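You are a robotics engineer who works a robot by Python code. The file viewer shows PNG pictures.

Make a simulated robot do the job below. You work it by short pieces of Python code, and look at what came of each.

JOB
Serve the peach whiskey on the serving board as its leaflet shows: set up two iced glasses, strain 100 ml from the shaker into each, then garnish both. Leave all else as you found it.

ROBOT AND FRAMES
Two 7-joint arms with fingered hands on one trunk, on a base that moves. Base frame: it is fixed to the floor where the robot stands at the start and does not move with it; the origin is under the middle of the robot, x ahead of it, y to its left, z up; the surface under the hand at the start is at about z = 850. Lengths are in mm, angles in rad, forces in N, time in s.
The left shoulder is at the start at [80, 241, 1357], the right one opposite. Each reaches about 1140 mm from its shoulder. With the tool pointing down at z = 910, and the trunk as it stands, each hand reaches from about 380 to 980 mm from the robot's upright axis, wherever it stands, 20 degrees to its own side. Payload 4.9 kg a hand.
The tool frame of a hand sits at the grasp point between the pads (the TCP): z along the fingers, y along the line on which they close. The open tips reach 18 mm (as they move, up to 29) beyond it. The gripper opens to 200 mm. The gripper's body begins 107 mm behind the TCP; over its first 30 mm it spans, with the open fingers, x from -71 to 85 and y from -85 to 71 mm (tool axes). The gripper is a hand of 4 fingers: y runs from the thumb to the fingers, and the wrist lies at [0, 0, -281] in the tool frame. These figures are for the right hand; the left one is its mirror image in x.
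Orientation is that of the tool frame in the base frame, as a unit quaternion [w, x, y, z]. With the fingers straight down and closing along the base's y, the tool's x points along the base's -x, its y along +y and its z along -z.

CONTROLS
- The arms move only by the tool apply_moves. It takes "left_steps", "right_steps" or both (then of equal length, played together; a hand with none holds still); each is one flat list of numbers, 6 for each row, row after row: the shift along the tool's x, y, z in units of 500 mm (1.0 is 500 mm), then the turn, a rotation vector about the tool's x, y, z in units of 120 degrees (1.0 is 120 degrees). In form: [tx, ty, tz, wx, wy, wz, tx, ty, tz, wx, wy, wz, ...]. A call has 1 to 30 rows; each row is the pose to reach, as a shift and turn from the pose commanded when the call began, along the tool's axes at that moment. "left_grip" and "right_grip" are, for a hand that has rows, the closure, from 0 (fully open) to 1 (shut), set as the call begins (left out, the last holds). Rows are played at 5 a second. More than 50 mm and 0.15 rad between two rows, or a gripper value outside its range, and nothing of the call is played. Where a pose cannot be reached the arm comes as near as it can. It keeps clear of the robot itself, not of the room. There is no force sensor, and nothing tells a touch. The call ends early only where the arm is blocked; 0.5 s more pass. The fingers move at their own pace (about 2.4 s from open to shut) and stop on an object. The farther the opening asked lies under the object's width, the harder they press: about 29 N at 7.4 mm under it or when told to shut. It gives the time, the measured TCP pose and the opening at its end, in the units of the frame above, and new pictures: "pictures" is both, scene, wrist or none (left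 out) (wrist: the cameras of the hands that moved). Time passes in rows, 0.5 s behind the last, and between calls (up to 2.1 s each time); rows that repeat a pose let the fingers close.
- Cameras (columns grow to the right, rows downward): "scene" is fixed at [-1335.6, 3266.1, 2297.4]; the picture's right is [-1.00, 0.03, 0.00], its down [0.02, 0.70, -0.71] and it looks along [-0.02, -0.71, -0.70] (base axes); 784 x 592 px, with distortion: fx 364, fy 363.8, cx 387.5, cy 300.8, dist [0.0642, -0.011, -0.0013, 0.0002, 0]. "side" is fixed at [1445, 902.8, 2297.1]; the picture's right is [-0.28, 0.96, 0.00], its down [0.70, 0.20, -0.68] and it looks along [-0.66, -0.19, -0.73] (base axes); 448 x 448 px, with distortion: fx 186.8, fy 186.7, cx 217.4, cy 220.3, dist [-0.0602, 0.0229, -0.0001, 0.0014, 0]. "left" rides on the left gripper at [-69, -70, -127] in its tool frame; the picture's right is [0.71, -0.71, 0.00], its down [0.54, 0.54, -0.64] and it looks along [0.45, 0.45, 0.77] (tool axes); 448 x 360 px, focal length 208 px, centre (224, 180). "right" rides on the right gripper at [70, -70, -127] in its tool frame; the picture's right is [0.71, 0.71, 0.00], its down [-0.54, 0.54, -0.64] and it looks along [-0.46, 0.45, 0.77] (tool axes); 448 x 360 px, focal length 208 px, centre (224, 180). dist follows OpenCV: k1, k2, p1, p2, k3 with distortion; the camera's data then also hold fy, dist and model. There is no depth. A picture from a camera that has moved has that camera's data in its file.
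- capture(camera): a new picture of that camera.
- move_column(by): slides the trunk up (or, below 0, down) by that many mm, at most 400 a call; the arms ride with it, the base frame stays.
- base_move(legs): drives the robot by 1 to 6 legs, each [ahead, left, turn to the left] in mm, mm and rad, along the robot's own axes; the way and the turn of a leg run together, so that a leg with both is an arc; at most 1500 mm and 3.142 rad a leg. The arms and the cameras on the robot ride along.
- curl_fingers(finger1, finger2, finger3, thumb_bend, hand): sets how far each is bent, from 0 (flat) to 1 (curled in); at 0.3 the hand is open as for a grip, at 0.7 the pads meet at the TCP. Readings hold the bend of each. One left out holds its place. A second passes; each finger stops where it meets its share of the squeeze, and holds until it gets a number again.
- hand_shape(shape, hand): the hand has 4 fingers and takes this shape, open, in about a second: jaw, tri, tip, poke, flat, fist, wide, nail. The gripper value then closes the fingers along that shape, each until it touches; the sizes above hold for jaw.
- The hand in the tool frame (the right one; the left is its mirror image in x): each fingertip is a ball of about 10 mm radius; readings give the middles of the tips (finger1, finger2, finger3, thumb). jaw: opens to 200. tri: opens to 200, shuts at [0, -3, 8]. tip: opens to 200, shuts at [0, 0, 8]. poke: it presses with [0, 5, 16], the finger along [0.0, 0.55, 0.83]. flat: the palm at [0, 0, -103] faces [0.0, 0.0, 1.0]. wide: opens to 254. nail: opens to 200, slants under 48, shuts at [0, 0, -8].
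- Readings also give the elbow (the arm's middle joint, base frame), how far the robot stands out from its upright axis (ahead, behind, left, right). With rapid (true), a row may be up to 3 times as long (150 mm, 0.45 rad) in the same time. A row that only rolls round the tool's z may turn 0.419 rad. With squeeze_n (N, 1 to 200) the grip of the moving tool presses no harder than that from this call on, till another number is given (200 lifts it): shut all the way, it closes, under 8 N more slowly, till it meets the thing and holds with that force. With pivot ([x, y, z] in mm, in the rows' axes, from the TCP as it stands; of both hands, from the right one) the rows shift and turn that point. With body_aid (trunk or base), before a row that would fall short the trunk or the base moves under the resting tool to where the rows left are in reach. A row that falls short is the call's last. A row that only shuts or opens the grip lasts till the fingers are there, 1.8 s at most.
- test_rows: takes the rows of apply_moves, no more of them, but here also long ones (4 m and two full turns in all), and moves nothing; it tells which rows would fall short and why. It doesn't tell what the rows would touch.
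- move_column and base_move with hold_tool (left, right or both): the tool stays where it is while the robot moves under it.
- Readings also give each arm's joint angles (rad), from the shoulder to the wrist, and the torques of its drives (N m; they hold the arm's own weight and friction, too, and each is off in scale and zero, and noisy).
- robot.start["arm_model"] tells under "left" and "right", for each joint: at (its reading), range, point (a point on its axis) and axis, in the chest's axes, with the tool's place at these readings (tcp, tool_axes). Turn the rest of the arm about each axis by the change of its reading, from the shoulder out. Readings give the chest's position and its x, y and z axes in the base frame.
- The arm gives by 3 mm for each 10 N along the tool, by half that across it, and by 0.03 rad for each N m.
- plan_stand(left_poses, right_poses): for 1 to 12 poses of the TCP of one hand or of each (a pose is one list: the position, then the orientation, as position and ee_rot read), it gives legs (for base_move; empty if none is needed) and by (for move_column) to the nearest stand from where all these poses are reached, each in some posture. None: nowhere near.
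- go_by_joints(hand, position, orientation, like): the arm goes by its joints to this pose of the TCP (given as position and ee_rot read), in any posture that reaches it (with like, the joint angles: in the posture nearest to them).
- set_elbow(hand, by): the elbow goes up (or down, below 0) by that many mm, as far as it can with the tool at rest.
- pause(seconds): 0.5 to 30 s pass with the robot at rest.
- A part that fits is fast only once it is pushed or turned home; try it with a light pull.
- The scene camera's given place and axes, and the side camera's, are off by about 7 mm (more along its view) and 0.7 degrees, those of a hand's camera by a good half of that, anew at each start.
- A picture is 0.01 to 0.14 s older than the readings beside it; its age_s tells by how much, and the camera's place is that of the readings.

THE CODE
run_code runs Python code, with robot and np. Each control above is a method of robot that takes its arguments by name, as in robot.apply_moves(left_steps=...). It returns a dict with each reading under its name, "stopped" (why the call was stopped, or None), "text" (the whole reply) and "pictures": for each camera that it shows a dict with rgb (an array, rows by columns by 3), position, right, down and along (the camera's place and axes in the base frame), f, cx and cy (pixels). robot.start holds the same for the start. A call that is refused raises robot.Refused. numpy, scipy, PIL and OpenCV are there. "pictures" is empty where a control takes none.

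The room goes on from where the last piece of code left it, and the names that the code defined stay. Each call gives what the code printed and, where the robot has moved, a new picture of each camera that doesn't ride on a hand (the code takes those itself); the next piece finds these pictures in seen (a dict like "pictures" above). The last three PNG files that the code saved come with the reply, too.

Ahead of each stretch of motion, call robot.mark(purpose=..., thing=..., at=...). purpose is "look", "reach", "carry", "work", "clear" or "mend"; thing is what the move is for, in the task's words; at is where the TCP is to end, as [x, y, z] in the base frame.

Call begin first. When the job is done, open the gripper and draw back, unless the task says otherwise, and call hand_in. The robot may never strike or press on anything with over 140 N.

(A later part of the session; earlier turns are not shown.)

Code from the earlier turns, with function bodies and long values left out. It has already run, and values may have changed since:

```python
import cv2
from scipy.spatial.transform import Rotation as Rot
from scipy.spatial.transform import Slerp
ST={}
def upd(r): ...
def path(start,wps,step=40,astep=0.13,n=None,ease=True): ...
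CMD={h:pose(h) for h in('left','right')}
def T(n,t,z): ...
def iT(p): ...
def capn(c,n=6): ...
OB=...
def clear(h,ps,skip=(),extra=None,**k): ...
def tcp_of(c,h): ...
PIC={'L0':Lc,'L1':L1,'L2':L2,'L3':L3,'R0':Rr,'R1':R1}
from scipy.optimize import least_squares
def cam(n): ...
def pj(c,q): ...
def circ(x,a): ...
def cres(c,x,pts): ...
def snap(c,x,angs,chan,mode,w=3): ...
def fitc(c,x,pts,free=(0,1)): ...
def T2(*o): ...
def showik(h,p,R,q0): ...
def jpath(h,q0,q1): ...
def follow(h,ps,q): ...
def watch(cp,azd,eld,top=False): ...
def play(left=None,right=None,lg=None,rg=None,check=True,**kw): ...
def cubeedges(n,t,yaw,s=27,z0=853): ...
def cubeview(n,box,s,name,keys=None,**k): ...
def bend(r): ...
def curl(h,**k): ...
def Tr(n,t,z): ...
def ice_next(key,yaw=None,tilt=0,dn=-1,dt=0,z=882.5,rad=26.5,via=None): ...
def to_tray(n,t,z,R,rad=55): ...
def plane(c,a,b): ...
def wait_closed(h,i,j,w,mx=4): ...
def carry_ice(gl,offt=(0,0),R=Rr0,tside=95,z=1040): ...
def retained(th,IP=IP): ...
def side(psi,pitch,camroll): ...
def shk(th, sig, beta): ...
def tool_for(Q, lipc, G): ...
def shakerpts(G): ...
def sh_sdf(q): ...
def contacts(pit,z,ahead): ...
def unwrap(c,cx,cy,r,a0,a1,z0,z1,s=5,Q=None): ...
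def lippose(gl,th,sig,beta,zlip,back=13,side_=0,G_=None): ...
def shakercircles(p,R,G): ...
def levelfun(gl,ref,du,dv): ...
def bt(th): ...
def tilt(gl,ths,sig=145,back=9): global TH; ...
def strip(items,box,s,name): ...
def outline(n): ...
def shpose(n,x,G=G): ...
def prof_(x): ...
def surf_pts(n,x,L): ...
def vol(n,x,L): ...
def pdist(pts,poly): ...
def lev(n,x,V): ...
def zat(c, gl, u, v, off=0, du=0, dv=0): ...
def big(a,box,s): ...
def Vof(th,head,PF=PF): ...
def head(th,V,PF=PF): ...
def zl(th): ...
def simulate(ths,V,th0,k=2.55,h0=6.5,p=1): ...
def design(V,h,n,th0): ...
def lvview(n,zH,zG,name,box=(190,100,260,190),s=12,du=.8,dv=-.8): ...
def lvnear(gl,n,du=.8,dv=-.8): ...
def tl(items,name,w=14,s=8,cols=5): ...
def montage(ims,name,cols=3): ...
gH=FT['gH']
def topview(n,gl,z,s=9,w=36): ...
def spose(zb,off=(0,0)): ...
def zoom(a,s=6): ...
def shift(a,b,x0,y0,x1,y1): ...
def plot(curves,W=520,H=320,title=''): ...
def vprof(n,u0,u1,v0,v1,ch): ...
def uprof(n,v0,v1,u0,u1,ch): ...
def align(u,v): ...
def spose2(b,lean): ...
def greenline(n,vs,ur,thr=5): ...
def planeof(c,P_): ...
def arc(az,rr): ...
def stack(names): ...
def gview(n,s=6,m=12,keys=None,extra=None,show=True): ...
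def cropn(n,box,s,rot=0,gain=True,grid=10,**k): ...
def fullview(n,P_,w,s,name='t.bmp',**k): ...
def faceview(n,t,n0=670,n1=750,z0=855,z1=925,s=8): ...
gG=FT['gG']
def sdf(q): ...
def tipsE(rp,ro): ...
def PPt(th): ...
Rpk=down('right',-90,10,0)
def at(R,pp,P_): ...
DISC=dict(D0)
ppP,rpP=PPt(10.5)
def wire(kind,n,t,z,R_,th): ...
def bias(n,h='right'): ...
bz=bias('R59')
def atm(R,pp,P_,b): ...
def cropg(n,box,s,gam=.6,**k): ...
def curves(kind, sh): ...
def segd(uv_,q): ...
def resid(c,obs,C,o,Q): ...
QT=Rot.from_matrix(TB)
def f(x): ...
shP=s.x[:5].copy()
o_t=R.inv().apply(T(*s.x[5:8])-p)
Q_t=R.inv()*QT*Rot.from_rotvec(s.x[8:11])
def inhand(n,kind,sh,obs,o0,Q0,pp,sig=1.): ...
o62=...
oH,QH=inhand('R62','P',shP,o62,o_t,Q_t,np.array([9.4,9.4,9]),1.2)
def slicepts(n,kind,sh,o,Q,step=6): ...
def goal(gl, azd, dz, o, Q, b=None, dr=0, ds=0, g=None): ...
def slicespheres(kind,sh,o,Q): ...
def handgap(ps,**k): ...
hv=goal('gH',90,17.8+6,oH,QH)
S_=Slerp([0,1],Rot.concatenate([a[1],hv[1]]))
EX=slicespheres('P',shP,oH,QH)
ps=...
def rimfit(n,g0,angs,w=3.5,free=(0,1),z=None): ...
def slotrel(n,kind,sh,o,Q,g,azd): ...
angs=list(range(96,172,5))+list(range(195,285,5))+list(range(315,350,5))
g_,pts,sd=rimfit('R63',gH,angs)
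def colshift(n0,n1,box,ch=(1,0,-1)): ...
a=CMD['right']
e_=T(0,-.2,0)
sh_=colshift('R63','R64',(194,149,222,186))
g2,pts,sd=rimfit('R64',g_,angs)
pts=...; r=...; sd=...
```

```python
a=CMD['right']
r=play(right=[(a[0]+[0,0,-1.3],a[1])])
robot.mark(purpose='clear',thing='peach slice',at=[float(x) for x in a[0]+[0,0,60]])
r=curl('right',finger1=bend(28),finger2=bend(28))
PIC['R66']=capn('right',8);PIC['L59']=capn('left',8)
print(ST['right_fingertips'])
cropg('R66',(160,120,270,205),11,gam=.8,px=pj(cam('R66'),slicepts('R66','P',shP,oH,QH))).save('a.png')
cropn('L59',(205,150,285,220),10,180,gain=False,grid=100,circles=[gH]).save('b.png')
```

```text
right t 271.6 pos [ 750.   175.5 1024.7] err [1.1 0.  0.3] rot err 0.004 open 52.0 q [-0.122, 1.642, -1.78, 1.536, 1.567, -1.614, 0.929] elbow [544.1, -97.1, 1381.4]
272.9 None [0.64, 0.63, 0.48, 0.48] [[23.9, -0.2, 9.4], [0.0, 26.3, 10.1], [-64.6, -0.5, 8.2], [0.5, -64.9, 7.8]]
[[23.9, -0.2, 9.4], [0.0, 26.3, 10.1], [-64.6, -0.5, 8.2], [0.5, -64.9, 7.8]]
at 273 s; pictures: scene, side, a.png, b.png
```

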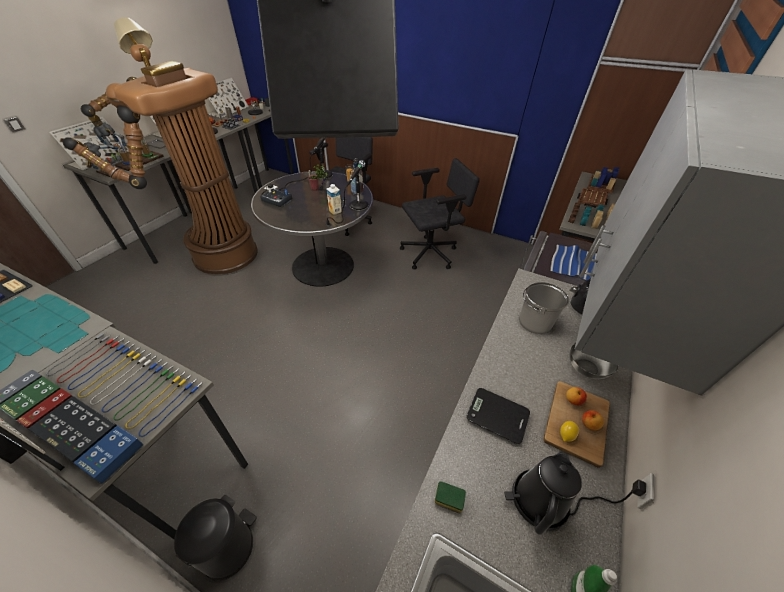

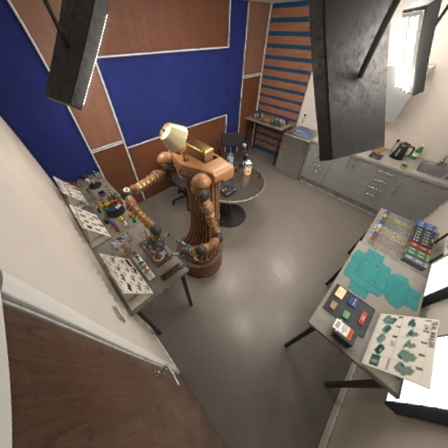

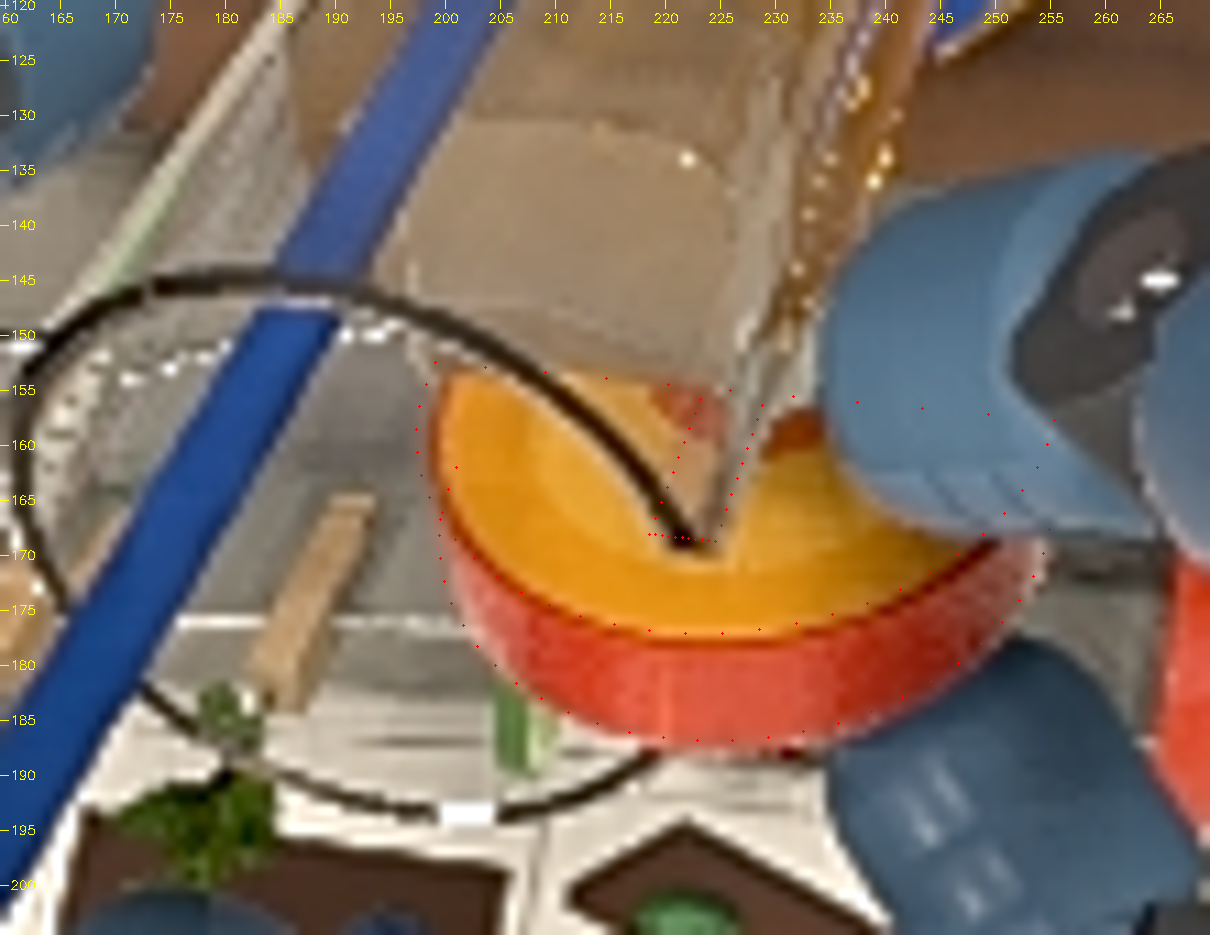

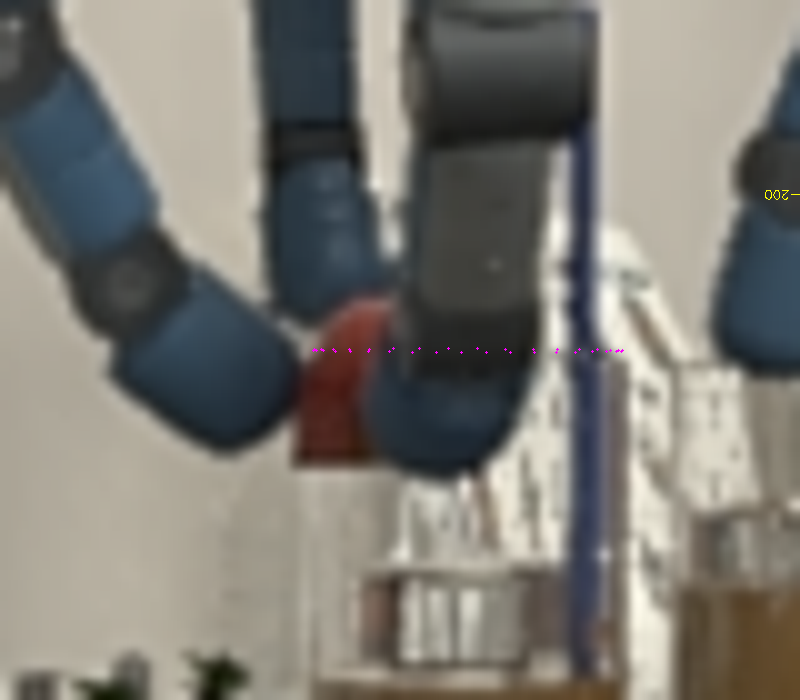

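```python
DISC['PH']=((gH[0],gH[1]+28,1003),0,25.7,11.5)
a=CMD['right'];pk=atm(Rpk,ppP,(695.8,562.2,884.5),bz);S_=Slerp([0,1],Rot.concatenate([a[1],Rpk]))
TE=tipsE(29,64.5)
ps=[(a[0]+T(0,.5,3),a[1]),(a[0]+T(0,1.5,12),a[1])]
ps+=path(ps[-1],[(a[0]+T(1,6,45),a[1]),(a[0]+T(12,24,82),S_(.03)),(T(640,575,1100),S_(.3)),(T(700,570,1030),S_(.8)),(pk[0]+[0,0,70],Rpk),(pk[0]+[0,0,30],Rpk)],step=36)
ps+=[(pk[0]+[0,0,z],Rpk) for z in(16,6,0)]
for p_ in ps:print(np.round(iT(p_[0])),clear('right',[p_],tips=TE))
assert handgap(ps,tips=TE)>25 and min(v[0] for v in clear('right',ps[3:-3],tips=TE).values())>8
robot.mark(purpose='reach',thing='peach slice',at=[float(x) for x in pk[0]])
r=play(right=ps)
print(r['right_fingertips'])
PIC['R67']=capn('right',8);PIC['L60']=capn('left',8)
cropg('R67',(180,125,280,205),10,gam=.8,px=pj(cam('R67'),slicepts('R67','P',shP,o_t,Q_t))).save('a.png')
cropn('L60',(185,140,285,230),9,180,gain=False,grid=100).save('b.png')
```

```text
[ 561.  527. 1027.] {'glassH': (11, 0), 'strawH': (20, 0), 'PH': (3, 0)}
[ 561.  528. 1036.] {'glassH': (15, 0), 'strawH': (20, 0), 'PH': (4, 0)}
[ 561.  530. 1057.] {'glassH': (27, 0), 'strawH': (19, 0), 'PH': (16, 0)}
[ 566.  541. 1093.] {'strawH': (14, 0), 'PH': (49, 0)}
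[ 579.  554. 1106.] {'strawH': (14, 0)}
[ 600.  562. 1105.] {'strawH': (18, 0)}
[ 621.  570. 1103.] {'strawH': (38, 0)}
[ 638.  575. 1100.] {'strawH': (58, 0)}
[ 650.  577. 1096.] {}
[ 662.  577. 1089.] {}
[ 673.  577. 1080.] {}
[ 683.  577. 1068.] {}
[ 691.  575. 1055.] {}
[ 697.  572. 1040.] {}
[ 701.  569. 1024.] {'glassH': (60, 0)}
[ 705.  564. 1003.] {'glassH': (51, 0)}
[707. 561. 976.] {'glassH': (46, 0), 'leaflet': (51, 0), 'P2': (57, 0), 'L1': (52, 0)}
[707. 561. 944.] {'glassH': (45, 0), 'leaflet': (37, 0), 'plate': (38, 0), 'P2': (28, 0), 'L1': (27, 0), 'PH': (56, 0)}
[707. 561. 928.] {'glassH': (44, 0), 'table': (55, 0), 'rack': (51, 0), 'leaflet': (28, 0), 'plate': (24, 0), 'P2': (14, 0), 'L1': (19, 0), 'L2': (53, 0), 'PH': (49, 0)}
[707. 561. 914.] {'glassH': (39, 0), 'table': (41, 0), 'board': (52, 0), 'rack': (37, 0), 'leaflet': (21, 0), 'plate': (14, 0), 'P2': (6, 0), 'L1': (14, 0), 'L2': (48, 0), 'PH': (45, 0)}
[707. 561. 904.] {'glassH': (36, 0), 'table': (31, 0), 'board': (45, 0), 'rack': (27, 0), 'leaflet': (16, 0), 'plate': (10, 0), 'P2': (4, 0), 'L1': (11, 0), 'L2': (45, 0), 'PH': (43, 0)}
[707. 561. 898.] {'glassH': (35, 0), 'table': (25, 0), 'board': (42, 0), 'rack': (21, 0), 'leaflet': (13, 0), 'plate': (10, 0), 'P2': (4, 0), 'L1': (9, 0), 'L2': (42, 0), 'PH': (42, 0)}
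right t 277.8 pos [894.1 131.7 897.2] err [ 1.1 -0.5 -0.3] rot err 0.006 open 56.1 q [-0.131, 1.456, -1.836, 1.162, 1.386, -1.243, -0.986] elbow [537.9, -94.4, 1297.9]
[[30.7, 0.1, 8.1], [-0.2, 30.0, 8.8], [-64.6, -0.5, 8.2], [0.5, -64.9, 7.8]]
at 278 s; pictures: scene, side, a.png, b.png
```

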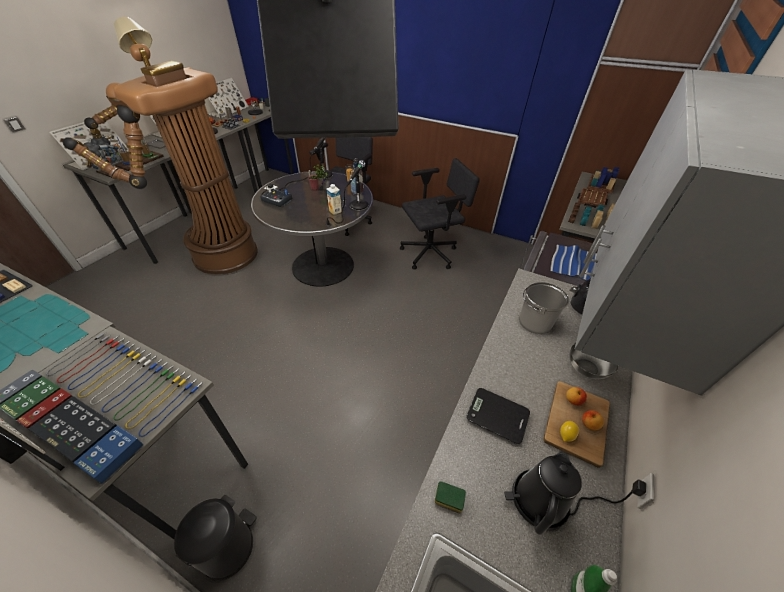

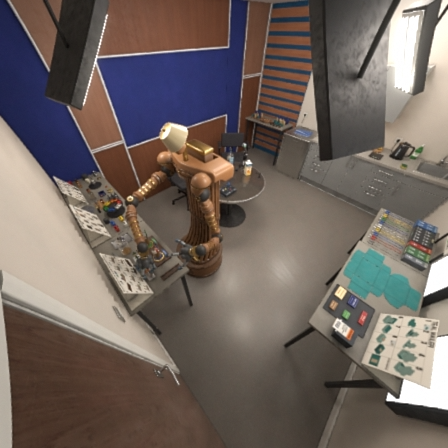

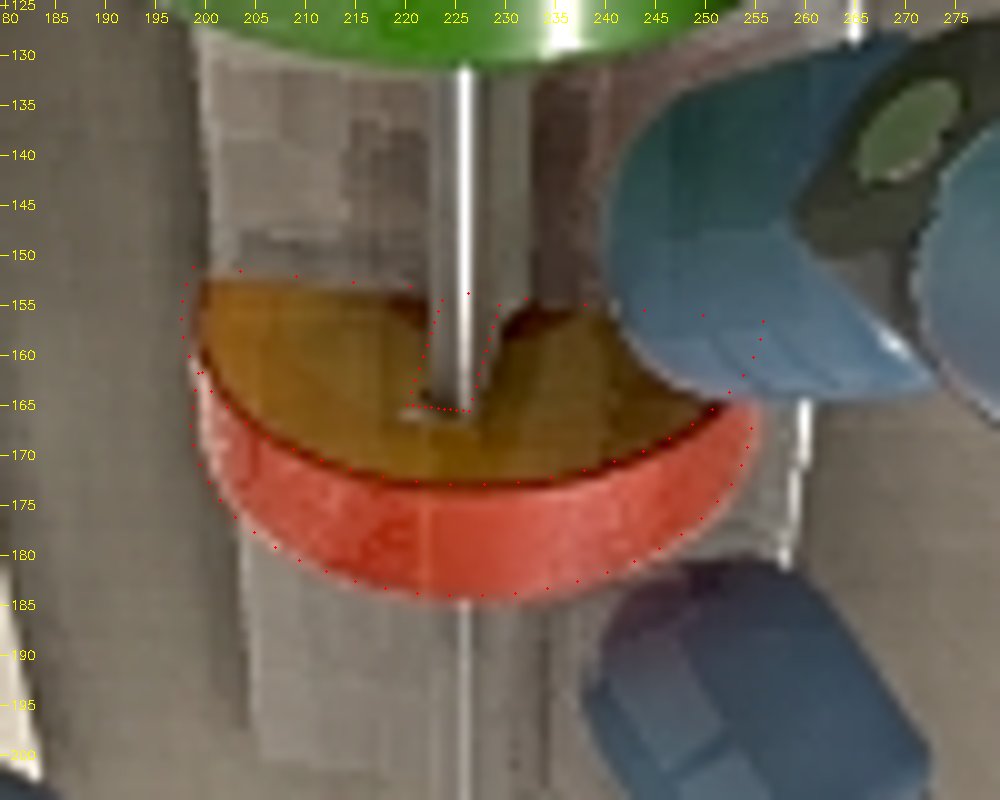

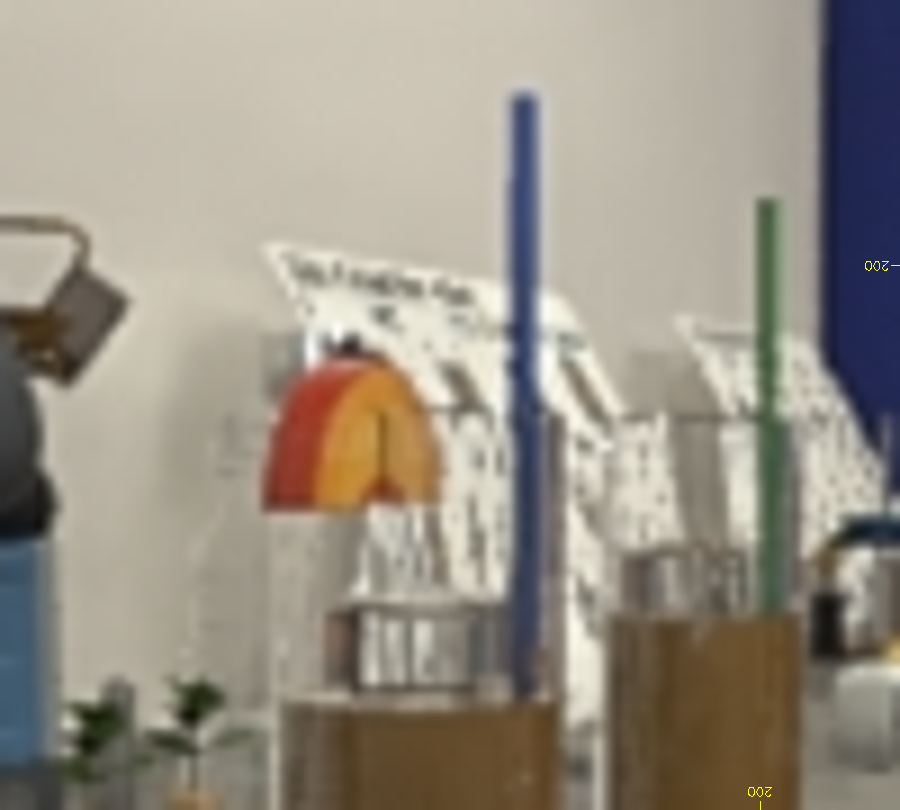

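```python
sG,e=T2(('R58',230.5,222.5),('L60',199.2-.8,207.2+.8));print(sG,e)
OB['strawG']=(sG[0],sG[1]-2,6,1082)
r=curl('right',finger1=bend(14.5),finger2=bend(14.5))
F=np.array(r['right_fingertips'])
if max(F[0,0],F[1,1])>20.5:
    r=upd(robot.pause(seconds=0.5));print(r['right_fingertips'])
DISC.pop('P2')
a=CMD['right'];hv=goal('gG',90,17.8+11,oH,QH);S_=Slerp([0,1],Rot.concatenate([a[1],hv[1]]))
ps=[(a[0]+[0,0,z],a[1]) for z in(1,5,13,25)]
ps+=path(ps[-1],[(a[0]+[0,0,55],a[1]),(T(702,535,1010),S_(.08)),(T(685,460,1085),S_(.45)),(hv[0]+T(45,40,66),S_(.92)),(hv[0]+T(4,12,42),hv[1]),(hv[0]+[0,0,14],hv[1]),hv],step=34)
for p_ in ps:print(np.round(iT(p_[0])),clear('right',[p_],extra=EX))
assert handgap(ps)>25 and min(v[0] for v in clear('right',ps[5:-2],extra=EX).values())>5
robot.mark(purpose='carry',thing='peach slice onto the guest glass',at=[float(x) for x in hv[0]+[0,0,-29]])
r=play(right=ps);print(r['right_fingertips'])
PIC['R68']=capn('right',14);PIC['L61']=capn('left',8)
cropg('R68',(165,115,265,195),14,gam=.8,px=pj(cam('R68'),slicepts('R68','P',shP,oH,QH)),circles=[gG]).save('a.png')
cropn('L61',(175,150,255,230),10,180,gain=False,grid=100).save('b.png')
```

```text
[ 539.7  329.  1078.7] [[0.6, -0.6], [0.2, 0.1]]
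279.0 None [0.64, 0.64, 0.48, 0.48] [[24.5, -0.1, 7.9], [0.4, 23.4, 8.7], [-64.6, -0.5, 8.2], [0.5, -64.9, 7.8]]
[[21.0, 0.7, 7.4], [0.2, 21.4, 8.6], [-64.6, -0.5, 8.2], [0.5, -64.9, 7.8]]
[707. 561. 899.] {'glassH': (35, 0), 'table': (18, 0), 'board': (47, 0), 'rack': (14, 0), 'leaflet': (14, 0), 'plate': (-7, 0), 'L1': (11, 0), 'L2': (43, 0), 'PH': (42, 0)}
[707. 561. 903.] {'glassH': (36, 0), 'table': (22, 0), 'board': (50, 0), 'rack': (18, 0), 'leaflet': (16, 0), 'plate': (-7, 0), 'L1': (13, 0), 'L2': (44, 0), 'PH': (42, 0)}
[707. 561. 911.] {'glassH': (38, 0), 'table': (30, 0), 'board': (55, 0), 'rack': (26, 0), 'leaflet': (20, 0), 'plate': (-6, 0), 'L1': (16, 0), 'L2': (47, 0), 'PH': (44, 0)}
[707. 561. 923.] {'glassH': (42, 0), 'table': (42, 0), 'rack': (38, 0), 'leaflet': (26, 0), 'plate': (6, 0), 'L1': (22, 0), 'L2': (51, 0), 'PH': (47, 0)}
[707. 561. 942.] {'glassH': (45, 0), 'rack': (58, 0), 'leaflet': (36, 0), 'plate': (26, 0), 'L1': (32, 0), 'L2': (60, 0), 'PH': (55, 0)}
[706. 556. 974.] {'glassH': (46, 0), 'leaflet': (51, 0), 'plate': (57, 0), 'L1': (53, 0)}
[ 703.  539. 1003.] {'glassH': (48, 0)}
[ 700.  524. 1025.] {'glassH': (53, 0)}
[ 698.  508. 1043.] {'glassH': (59, 0)}
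[ 696.  492. 1060.] {}
[ 692.  476. 1073.] {}
[ 686.  462. 1084.] {}
[ 678.  450. 1092.] {}
[ 668.  439. 1100.] {}
[ 656.  427. 1107.] {}
[ 643.  415. 1113.] {}
[ 628.  403. 1117.] {'strawG': (53, 0)}
[ 612.  390. 1119.] {'strawG': (36, 0)}
[ 589.  374. 1115.] {'strawG': (21, 0)}
[ 565.  357. 1097.] {'glassG': (51, 0), 'strawG': (14, 0)}
[ 560.  345. 1068.] {'glassG': (22, 0), 'strawG': (14, 0)}
[ 560.  345. 1054.] {'glassG': (8, 0), 'strawG': (14, 0)}
right t 285.2 pos [ 658.3   20.2 1053. ] err [ 0.7  1.9 -0.7] rot err 0.002 open 52.6 q [0.278, 1.737, -1.768, 1.946, 1.569, -1.578, 0.932] elbow [452.2, -249.3, 1418.7]
[[19.7, 0.0, 11.4], [0.1, 17.4, 9.8], [-64.6, -0.5, 8.2], [0.5, -64.9, 7.8]]
at 285 s; pictures: scene, side, a.png, b.png
```

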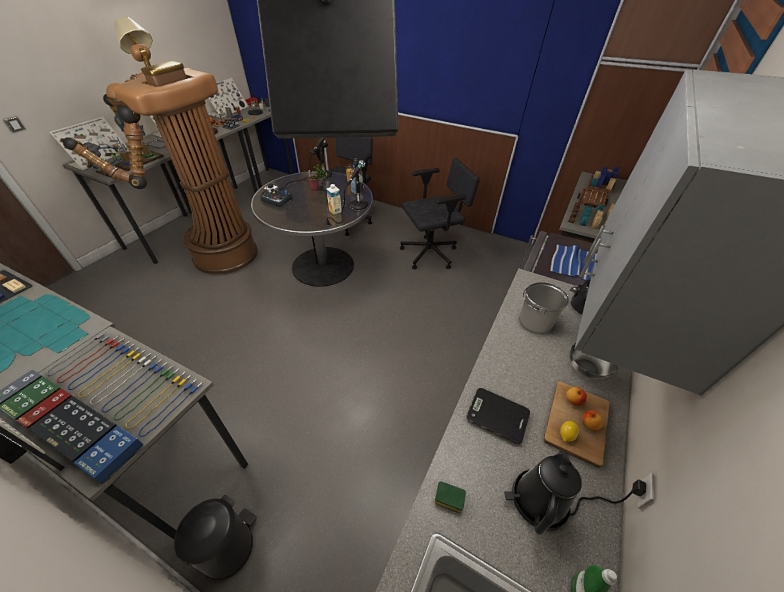

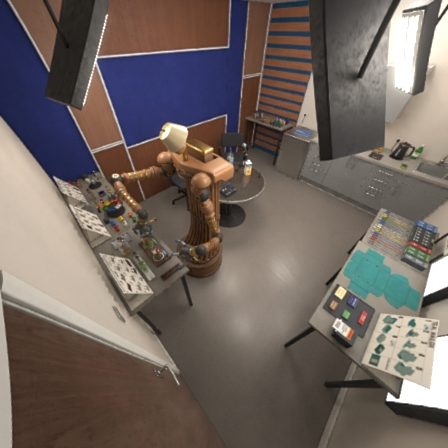

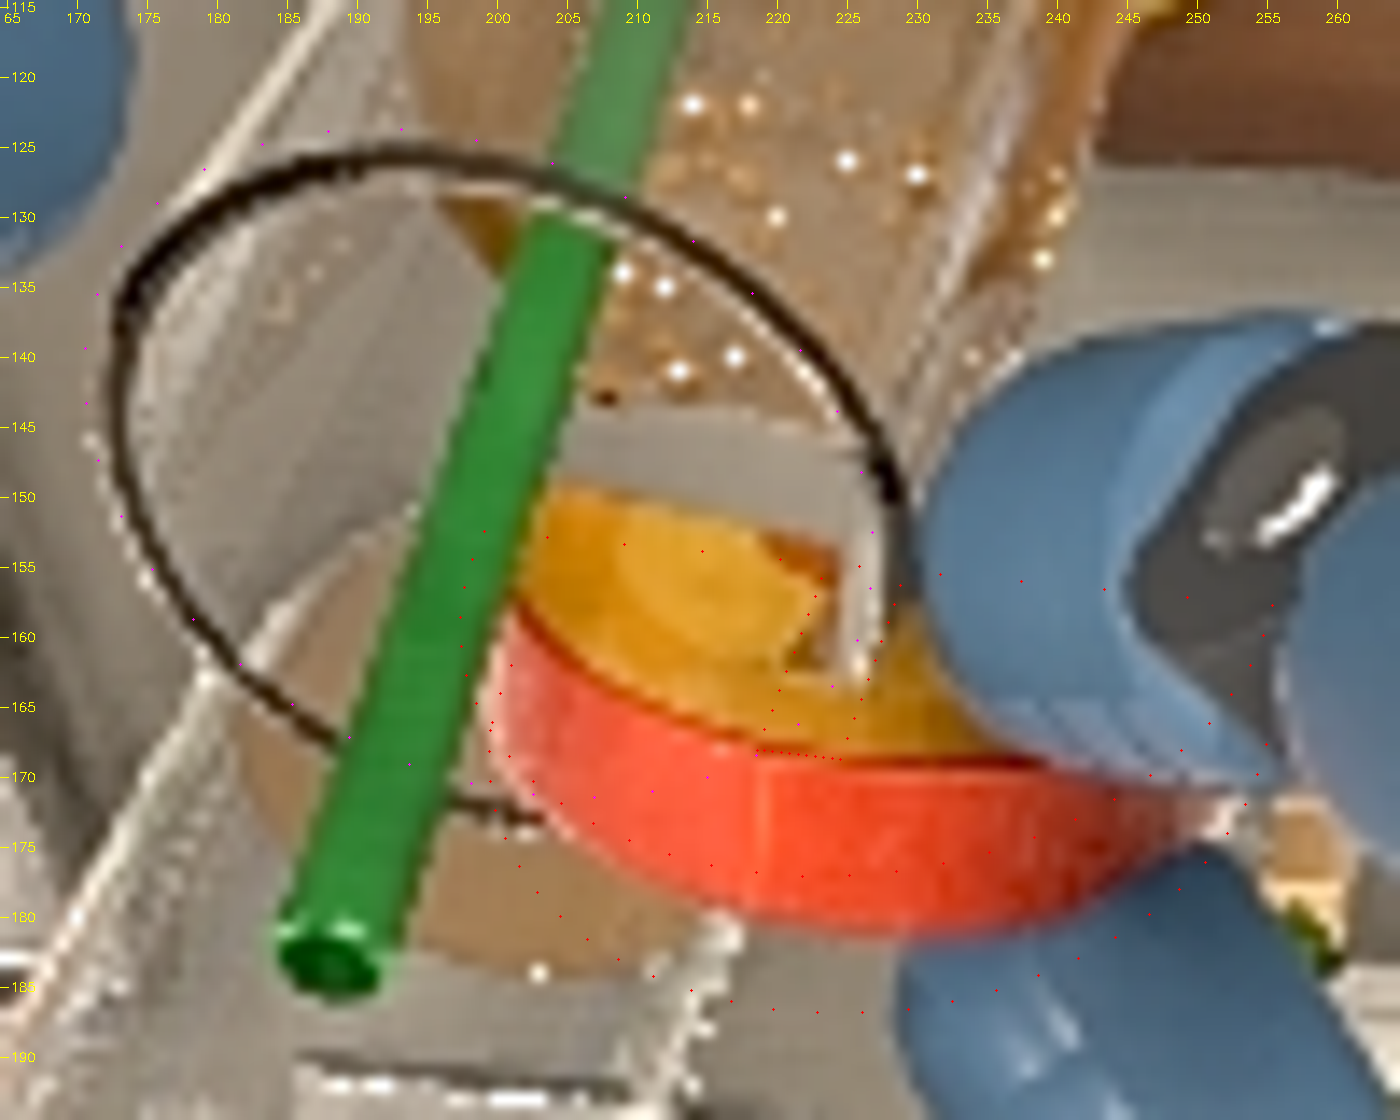

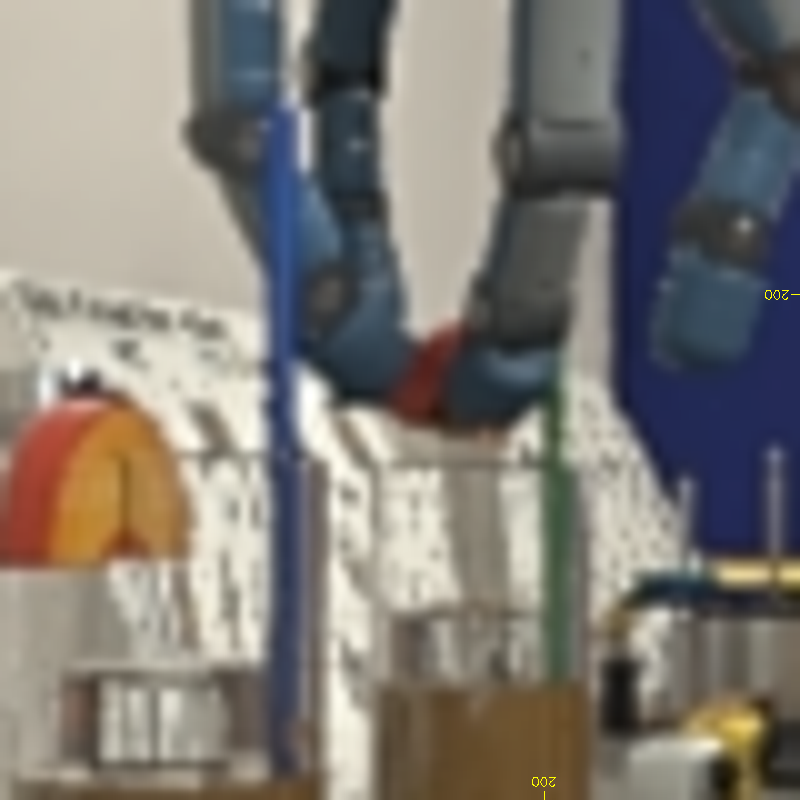

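```python
o68=dict(base=[(203.6,148.9),(214.5,151.1)],bf=[(224.9,153.4)],tf=[(220.4,162.2)],tp=[(226.5,163.4)],near=[(201.6,158.2),(207.4,163.6),(218.1,168.2),(228.8,169.5),(238.1,169.5)],far=[(198.9,165.9),(203.1,172.9),(214.5,179.4),(228.8,181.6),(241.6,179.6),(249.5,174.5)])
oG,QG=inhand('R68','P',shP,o68,o_t,Q_t,np.array([9.4,9.4,9]),1.2)
angsG=list(range(96,150,5))+list(range(180,300,5))+list(range(325,350,5))
for free in((0,1),(0,1,2)):
    g_,pts,sd=rimfit('R68',gG,angsG,free=free);print(g_,len(pts),round(sd,2),slotrel('R68','P',shP,oG,QG,g_,90))
g_,pts,sd=rimfit('R68',gG,angsG)
cropg('R68',(165,115,265,195),14,gam=.8,px=np.vstack([pts,pj(cam('R68'),slicepts('R68','P',shP,oG,QG))]),circles=[g_]).save('a.png')
cropn('L61',(190,170,235,210),18,180,gain=False,grid=100,px=pj(cam('L61'),slicepts('R68','P',shP,oG,QG))+[.8,-.8]).save('b.png')
b68=bias('R68');hv2=goal('gG',90,17.8+4.5,oG,QG,b68,g=g_);print(iT(hv2[0]),iT(hv2[1].apply([0,0,1])))
EX=slicespheres('P',shP,oG,QG)
print(clear('right',[hv2,goal('gG',90,0,oG,QG,b68,g=g_)]),clear('right',[goal('gG',90,0,oG,QG,b68,g=g_)],tips=TE))
```

```text
shift [-0.4 -0.3  3.5] tilt,roll,yaw [ 5.9  2.4 -4.8] res [-0.  -0.1 -0.1 -0.4  0.1 -0.1 -0.1 -0.1 -0.6 -0.1  0.2 -0.2  0.1 -0.2
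  0.   0.3  0.1 -0.2 -0.9]
[ 566.5  315.1 1017.3   28.3] 37 0.2 (array([[-0.2, -0.7,  6.2],
       [ 0.5,  3.2, 23.6]]), array([12.8, -1.3, -7.4]))
[ 565.5  315.9 1019.    28.3] 39 0.18 (array([[-1.1, -1.8,  4.5],
       [-0.4,  2.1, 21.8]]), array([12.8, -1.3, -7.4]))
[ 565.6  343.7 1052.9] [-0.1 -0.2 -1. ]
{'glassG': (3, 1), 'strawG': (12, 0)} {'glassG': (12, 0), 'strawG': (17, 0)}
at 285 s; pictures: a.png, b.png
```

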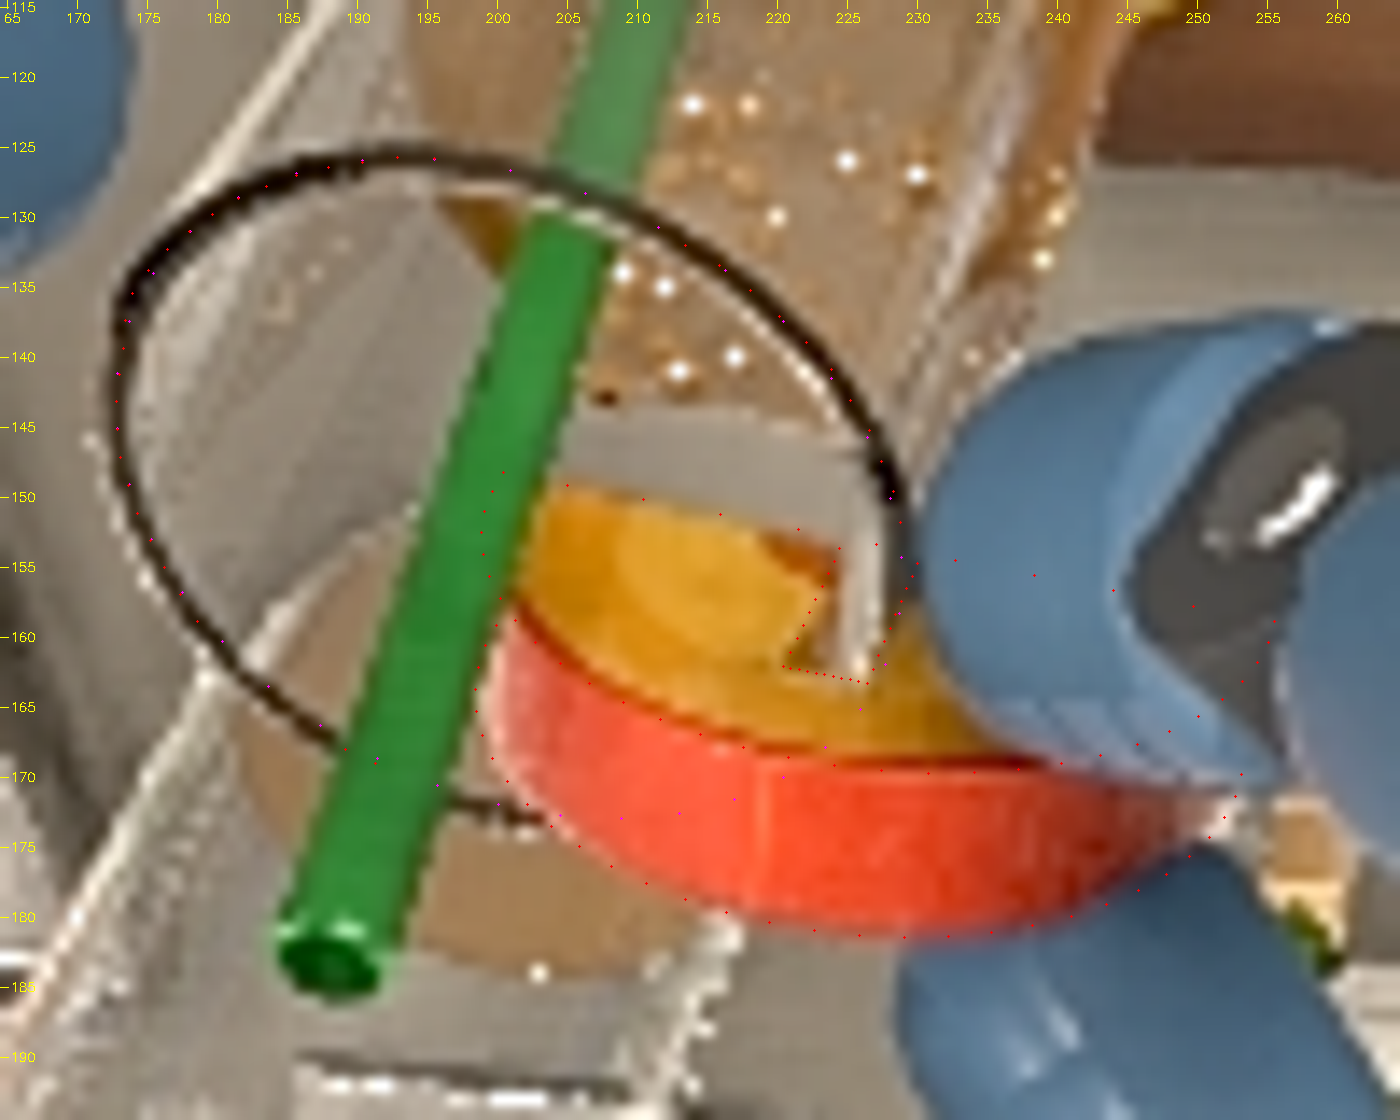

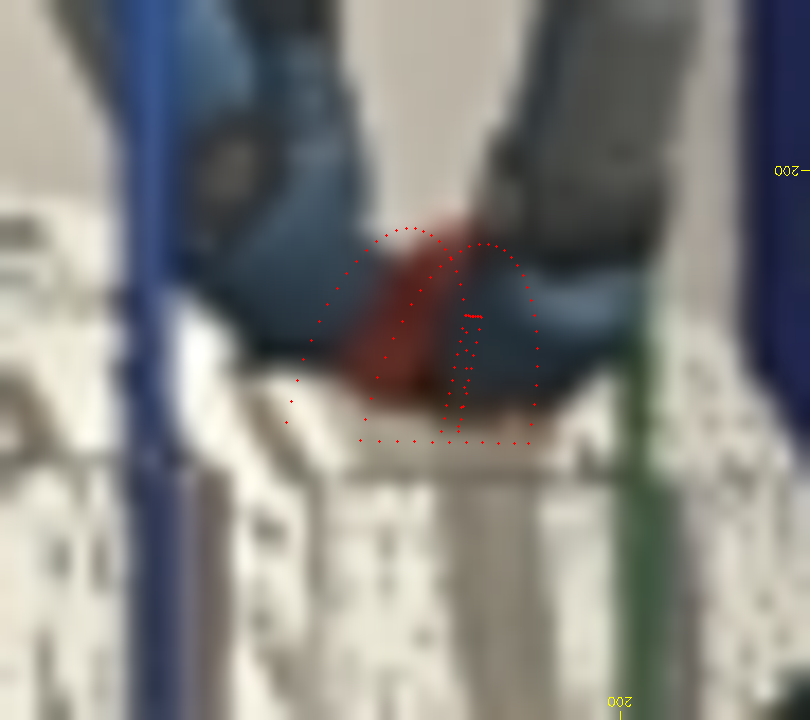

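```python
def inhand2(n,kind,sh,obs,o0,Q0,pp,sig=(1.5,.4,1.5)):
    c=cam(n);p,R=tcp_of(PIC[n],'right');pl=Q0.inv().apply(pp-o0);pl[1]=0
    def f(x):
        C=curves(kind,sh*(1+x[6]));o=o0+x[:3];Q=Q0*Rot.from_rotvec(x[3:6]);return np.r_[resid(c,obs,C,p+R.apply(o),R*Q)/.3,Q.inv().apply(o+Q.apply(pl)-pp)/np.array(sig),x[3:6]/.2,x[6]/.1]
    s=least_squares(f,np.zeros(7));print('shift',np.round(s.x[:3],1),'tilt,roll,yaw',np.round(np.degrees(s.x[3:6]),1),'scale %.3f'%s.x[6],'res',np.round(s.fun[:-7]*.3,1),np.round(s.fun[-7:-4],1))
    return o0+s.x[:3],Q0*Rot.from_rotvec(s.x[3:6]),sh*(1+s.x[6])
_=inhand2('R62','P',shP,o62,o_t,Q_t,np.array([8.3,9.8,9.3]))
oG,QG,shG=inhand2('R68','P',shP,o68,o_t,Q_t,np.array([9.9,8.7,10.5]))
for free in((0,1),(0,1,2)):
    g1,pts,sd=rimfit('R68',gG,angsG,free=free);print(g1,len(pts),round(sd,2),slotrel('R68','P',shG,oG,QG,g1,90))
P_=slicepts('R68','P',shG,oG,QG)-(g_[:3]-gG[:3])
cropn('L61',(190,170,235,210),18,180,gain=False,grid=100,px=pj(cam('L61'),np.vstack([P_,circ(gG,np.radians(np.arange(0,360,10.)))]))+[.8,-.8]).save('b.png')
```

```text
shift [-1.6  0.1 -1.9] tilt,roll,yaw [-6.8  3.9  3. ] scale -0.016 res [-0.6  0.2 -0.1  1.   0.2  0.2 -0.2 -0.4  0.2 -0.  -0.2 -0.1  0.2  0.
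 -0.1  0.2  0.1 -0.1  0.4  0.1] [0.3 0.5 2. ]
shift [ 2.4 -3.2 -2. ] tilt,roll,yaw [ 5.6  2.1 -5.4] scale -0.055 res [ 0.1  0.  -0.2 -0.2  0.1  0.1 -0.1  0.1 -0.4 -0.1  0.1 -0.3 -0.  -0.
  0.3  0.5  0.3  0.  -0.4] [-0.   0.8  1.8]
[ 566.5  315.1 1017.3   28.3] 37 0.2 (array([[ 1.2,  4.2, 12. ],
       [ 2. ,  7.8, 28.4]]), array([12.5, -1.6, -8.1]))
[ 565.5  315.9 1019.    28.3] 39 0.18 (array([[ 0.3,  3.1, 10.3],
       [ 1.1,  6.7, 26.7]]), array([12.5, -1.6, -8.1]))
at 285 s; pictures: b.png
```

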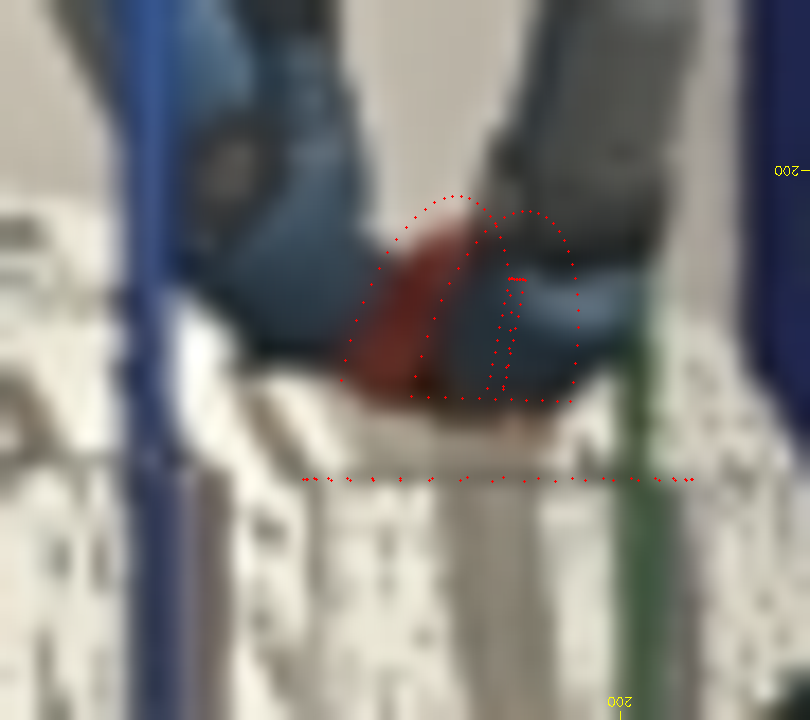

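```python
a=CMD['right'];hv2=goal('gG',90,shG[4]+5,oG,QG,b68,g=g1);EX=slicespheres('P',shG,oG,QG)
mo=oG+QG.apply([0,0,-shG[4]]);m0=a[0]+a[1].apply(mo);m1=hv2[0]+hv2[1].apply(mo);S_=Slerp([0,1],Rot.concatenate([a[1],hv2[1]]))
ps=[(m0+(m1-m0)*sp_-S_(sr).apply(mo),S_(sr)) for sr,sp_ in((.2,.05),(.45,.15),(.72,.35),(.92,.65),(1,.9),(1,1))]
print(clear('right',ps,extra=EX))
r=play(right=ps);print(r['right_fingertips'])
PIC['R69']=capn('right',12);PIC['L62']=capn('left',8)
print('slice shift',colshift('R68','R69',(206,146,222,182)))
for free in((0,1),(0,1,2)):
    g2,pts,sd=rimfit('R69',g1,angsG,free=free);print(g2,len(pts),round(sd,2),slotrel('R69','P',shG,oG,QG,g2,90))
cropg('R69',(165,115,265,195),12,gam=.8,px=np.vstack([pts,pj(cam('R69'),slicepts('R69','P',shG,oG,QG))]),circles=[g2]).save('a.png')
P_=slicepts('R69','P',shG,oG,QG)-(g2[:3]-gG[:3])
cropn('L62',(190,170,235,210),16,180,gain=False,grid=100,px=pj(cam('L62'),np.vstack([P_,circ(gG,np.radians(np.arange(0,360,10.)))]))+[.8,-.8]).save('b.png')
```

```text
{'glassG': (5, 5), 'strawG': (6, 0)}
right t 287.2 pos [ 664.6   16.1 1048.2] err [ 0.8  2.4 -0.1] rot err 0.002 open 52.6 q [0.297, 1.67, -1.73, 1.812, 1.696, -1.609, 0.613] elbow [449.7, -260.2, 1393.6]
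[[19.7, 0.0, 11.4], [0.1, 17.4, 9.8], [-64.6, -0.5, 8.2], [0.5, -64.9, 7.8]]
slice shift [-0.7 -1. ]
[ 566.3  314.3 1019.    28.3] 38 0.2 (array([[-0.5,  1.2,  4.1],
       [-0.5,  1.2, 20.9]]), array([-0.1,  0. , -0.1]))
[ 566.8  313.9 1017.7   28.3] 38 0.17 (array([[-0. ,  1.7,  5.4],
       [-0. ,  1.7, 22.2]]), array([-0.1,  0. , -0.1]))
at 287 s; pictures: scene, side, a.png, b.png
```

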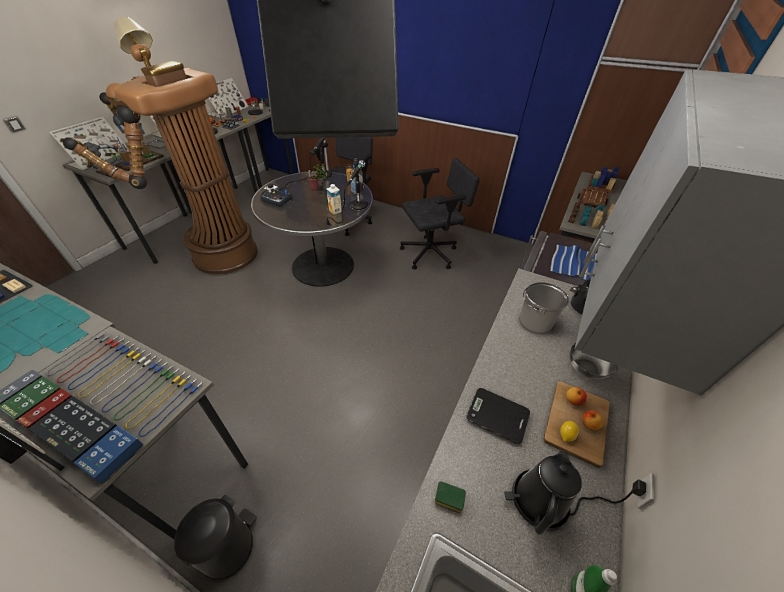

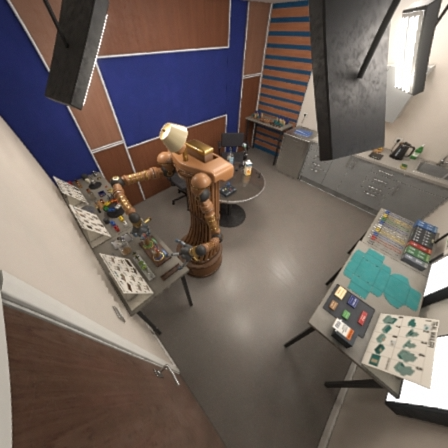

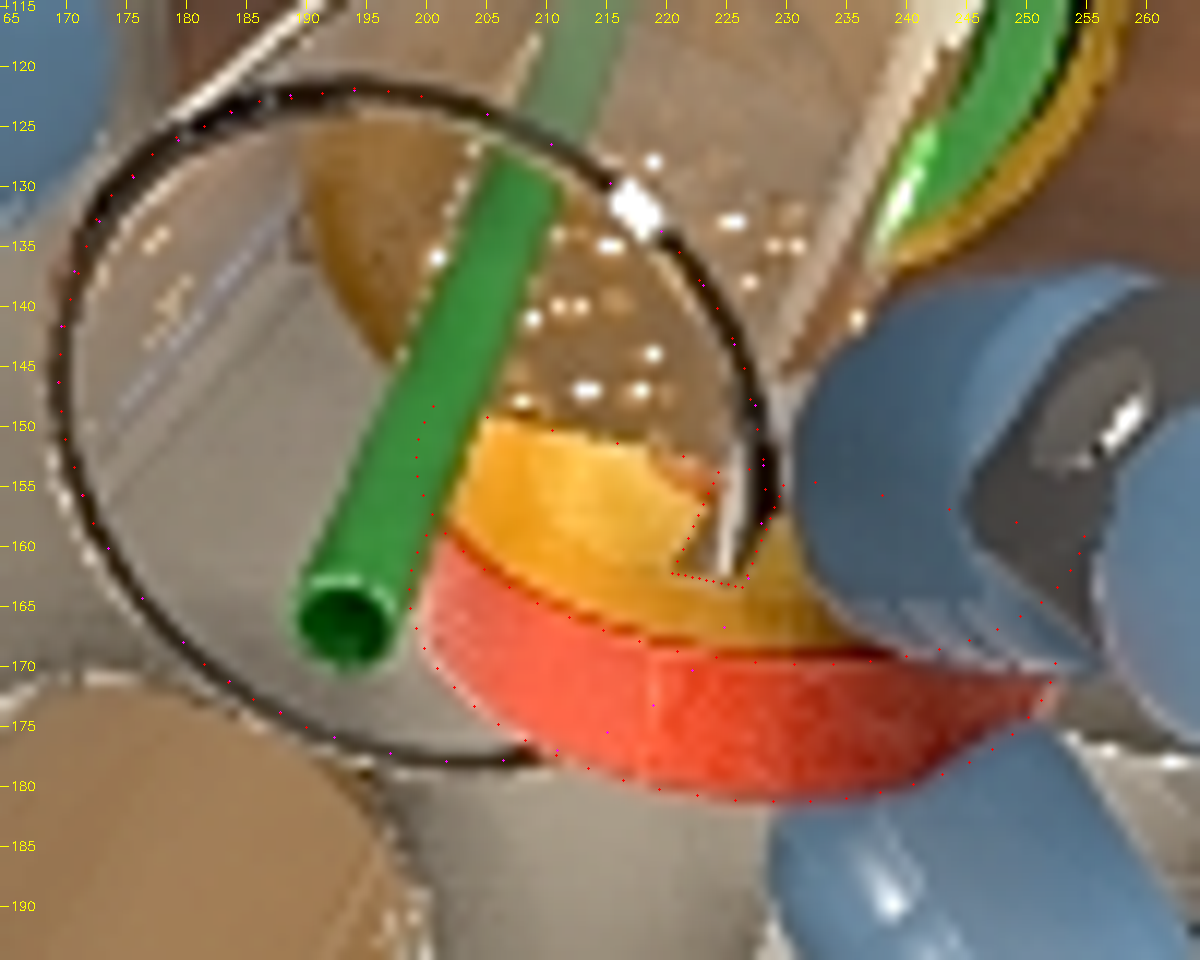

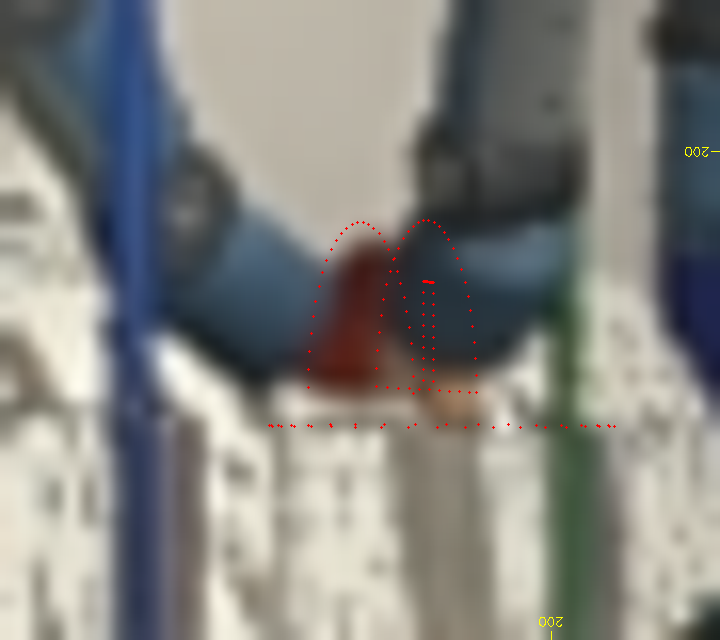

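```python
p,R=tcp_of(PIC['R69'],'right');mo=oG+QG.apply([0,0,-shG[4]]);camp=R.inv().apply(cam('R69')['position']-p);ray_=(mo-camp)/np.linalg.norm(mo-camp)
mo=mo+ray_*2.0;QG=QG*Rot.from_rotvec(np.radians([0,2.7,1.1]));shG=shG*1.013;oG=mo-QG.apply([0,0,-shG[4]])
print(slotrel('R69','P',shG,oG,QG,g2,90))
def insert(tag,gl,azd,kind,sh,o,Q,g,angs,n0,box,pre=0.5,first=3.5,ch=(1,0,-1)):
    a=CMD['right'];b=bias(n0);t1=goal(gl,azd,sh[4]+1.5,o,Q,b,dr=pre,g=g)
    r=play(right=[((a[0]+t1[0])/2+[0,0,.5],Slerp([0,1],Rot.concatenate([a[1],t1[1]]))(.6)),t1])
    PIC[tag+'a']=capn('right',8);ga,pts,sd=rimfit(tag+'a',g,angs,z=g[2]);rr,dq=slotrel(tag+'a',kind,sh,o,Q,ga,azd);print('above',rr,dq,round(sd,2))
    e=T(np.cos(np.radians(azd)),np.sin(np.radians(azd)),0);a=CMD['right'];de=-e*np.clip(rr[0,0],-1.5,1.5)
    st=([(a[0]+de,a[1])] if abs(rr[0,0])>.5 else [])+[(a[0]+de+[0,0,-z],a[1]) for z in(2.5,rr[0,2]+first)]
    r=play(right=st);PIC[tag+'b']=capn('right',8)
    s_=colshift(tag+'a',tag+'b',box,ch);gb,pts,sd=rimfit(tag+'b',ga,angs);rr,dq=slotrel(tag+'b',kind,sh,o,Q,gb,azd);print('entered',s_,rr,round(sd,2))
    return gb,rr,s_
gb,rr,s_=insert('R70','gG',90,'P',shG,oG,QG,g2,angsG,'R69',(206,146,222,182))
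montage([cropg(n,(195,135,245,185),12,gam=.8,px=pj(cam(n),slicepts(n,'P',shG,oG,QG))) for n in('R70a','R70b')],'a.png',2)
PIC['L63']=capn('left',8);cropn('L63',(190,165,235,205),14,180,gain=False,grid=100).save('b.png')
```

```text
(array([[-0.3,  0.8,  3.7],
       [-1.1,  0.7, 20.7]]), array([-0.1,  2.7,  1. ]))
right t 287.9 pos [ 666.7   17.1 1045.2] err [ 1.3  2.2 -0.8] rot err 0.002 open 52.6 q [0.262, 1.684, -1.756, 1.784, 1.709, -1.627, 0.635] elbow [458.4, -246.5, 1399.7]
above [[ 0.9  0.1  1.6]
 [ 0.9  0.1 18.6]] [ 0.   0.1 -0.1] 0.15
right t 288.8 pos [ 665.3   15.2 1041.9] err [0.3 1.1 1. ] rot err 0.004 open 52.6 q [0.264, 1.677, -1.759, 1.785, 1.702, -1.625, 0.635] elbow [458.6, -247.9, 1395.8]
entered [0.2 0.2] [[-1.2 -0.5 -3.4]
 [-1.2 -0.5 13.7]] 0.18
at 289 s; pictures: scene, side, a.png, b.png
```

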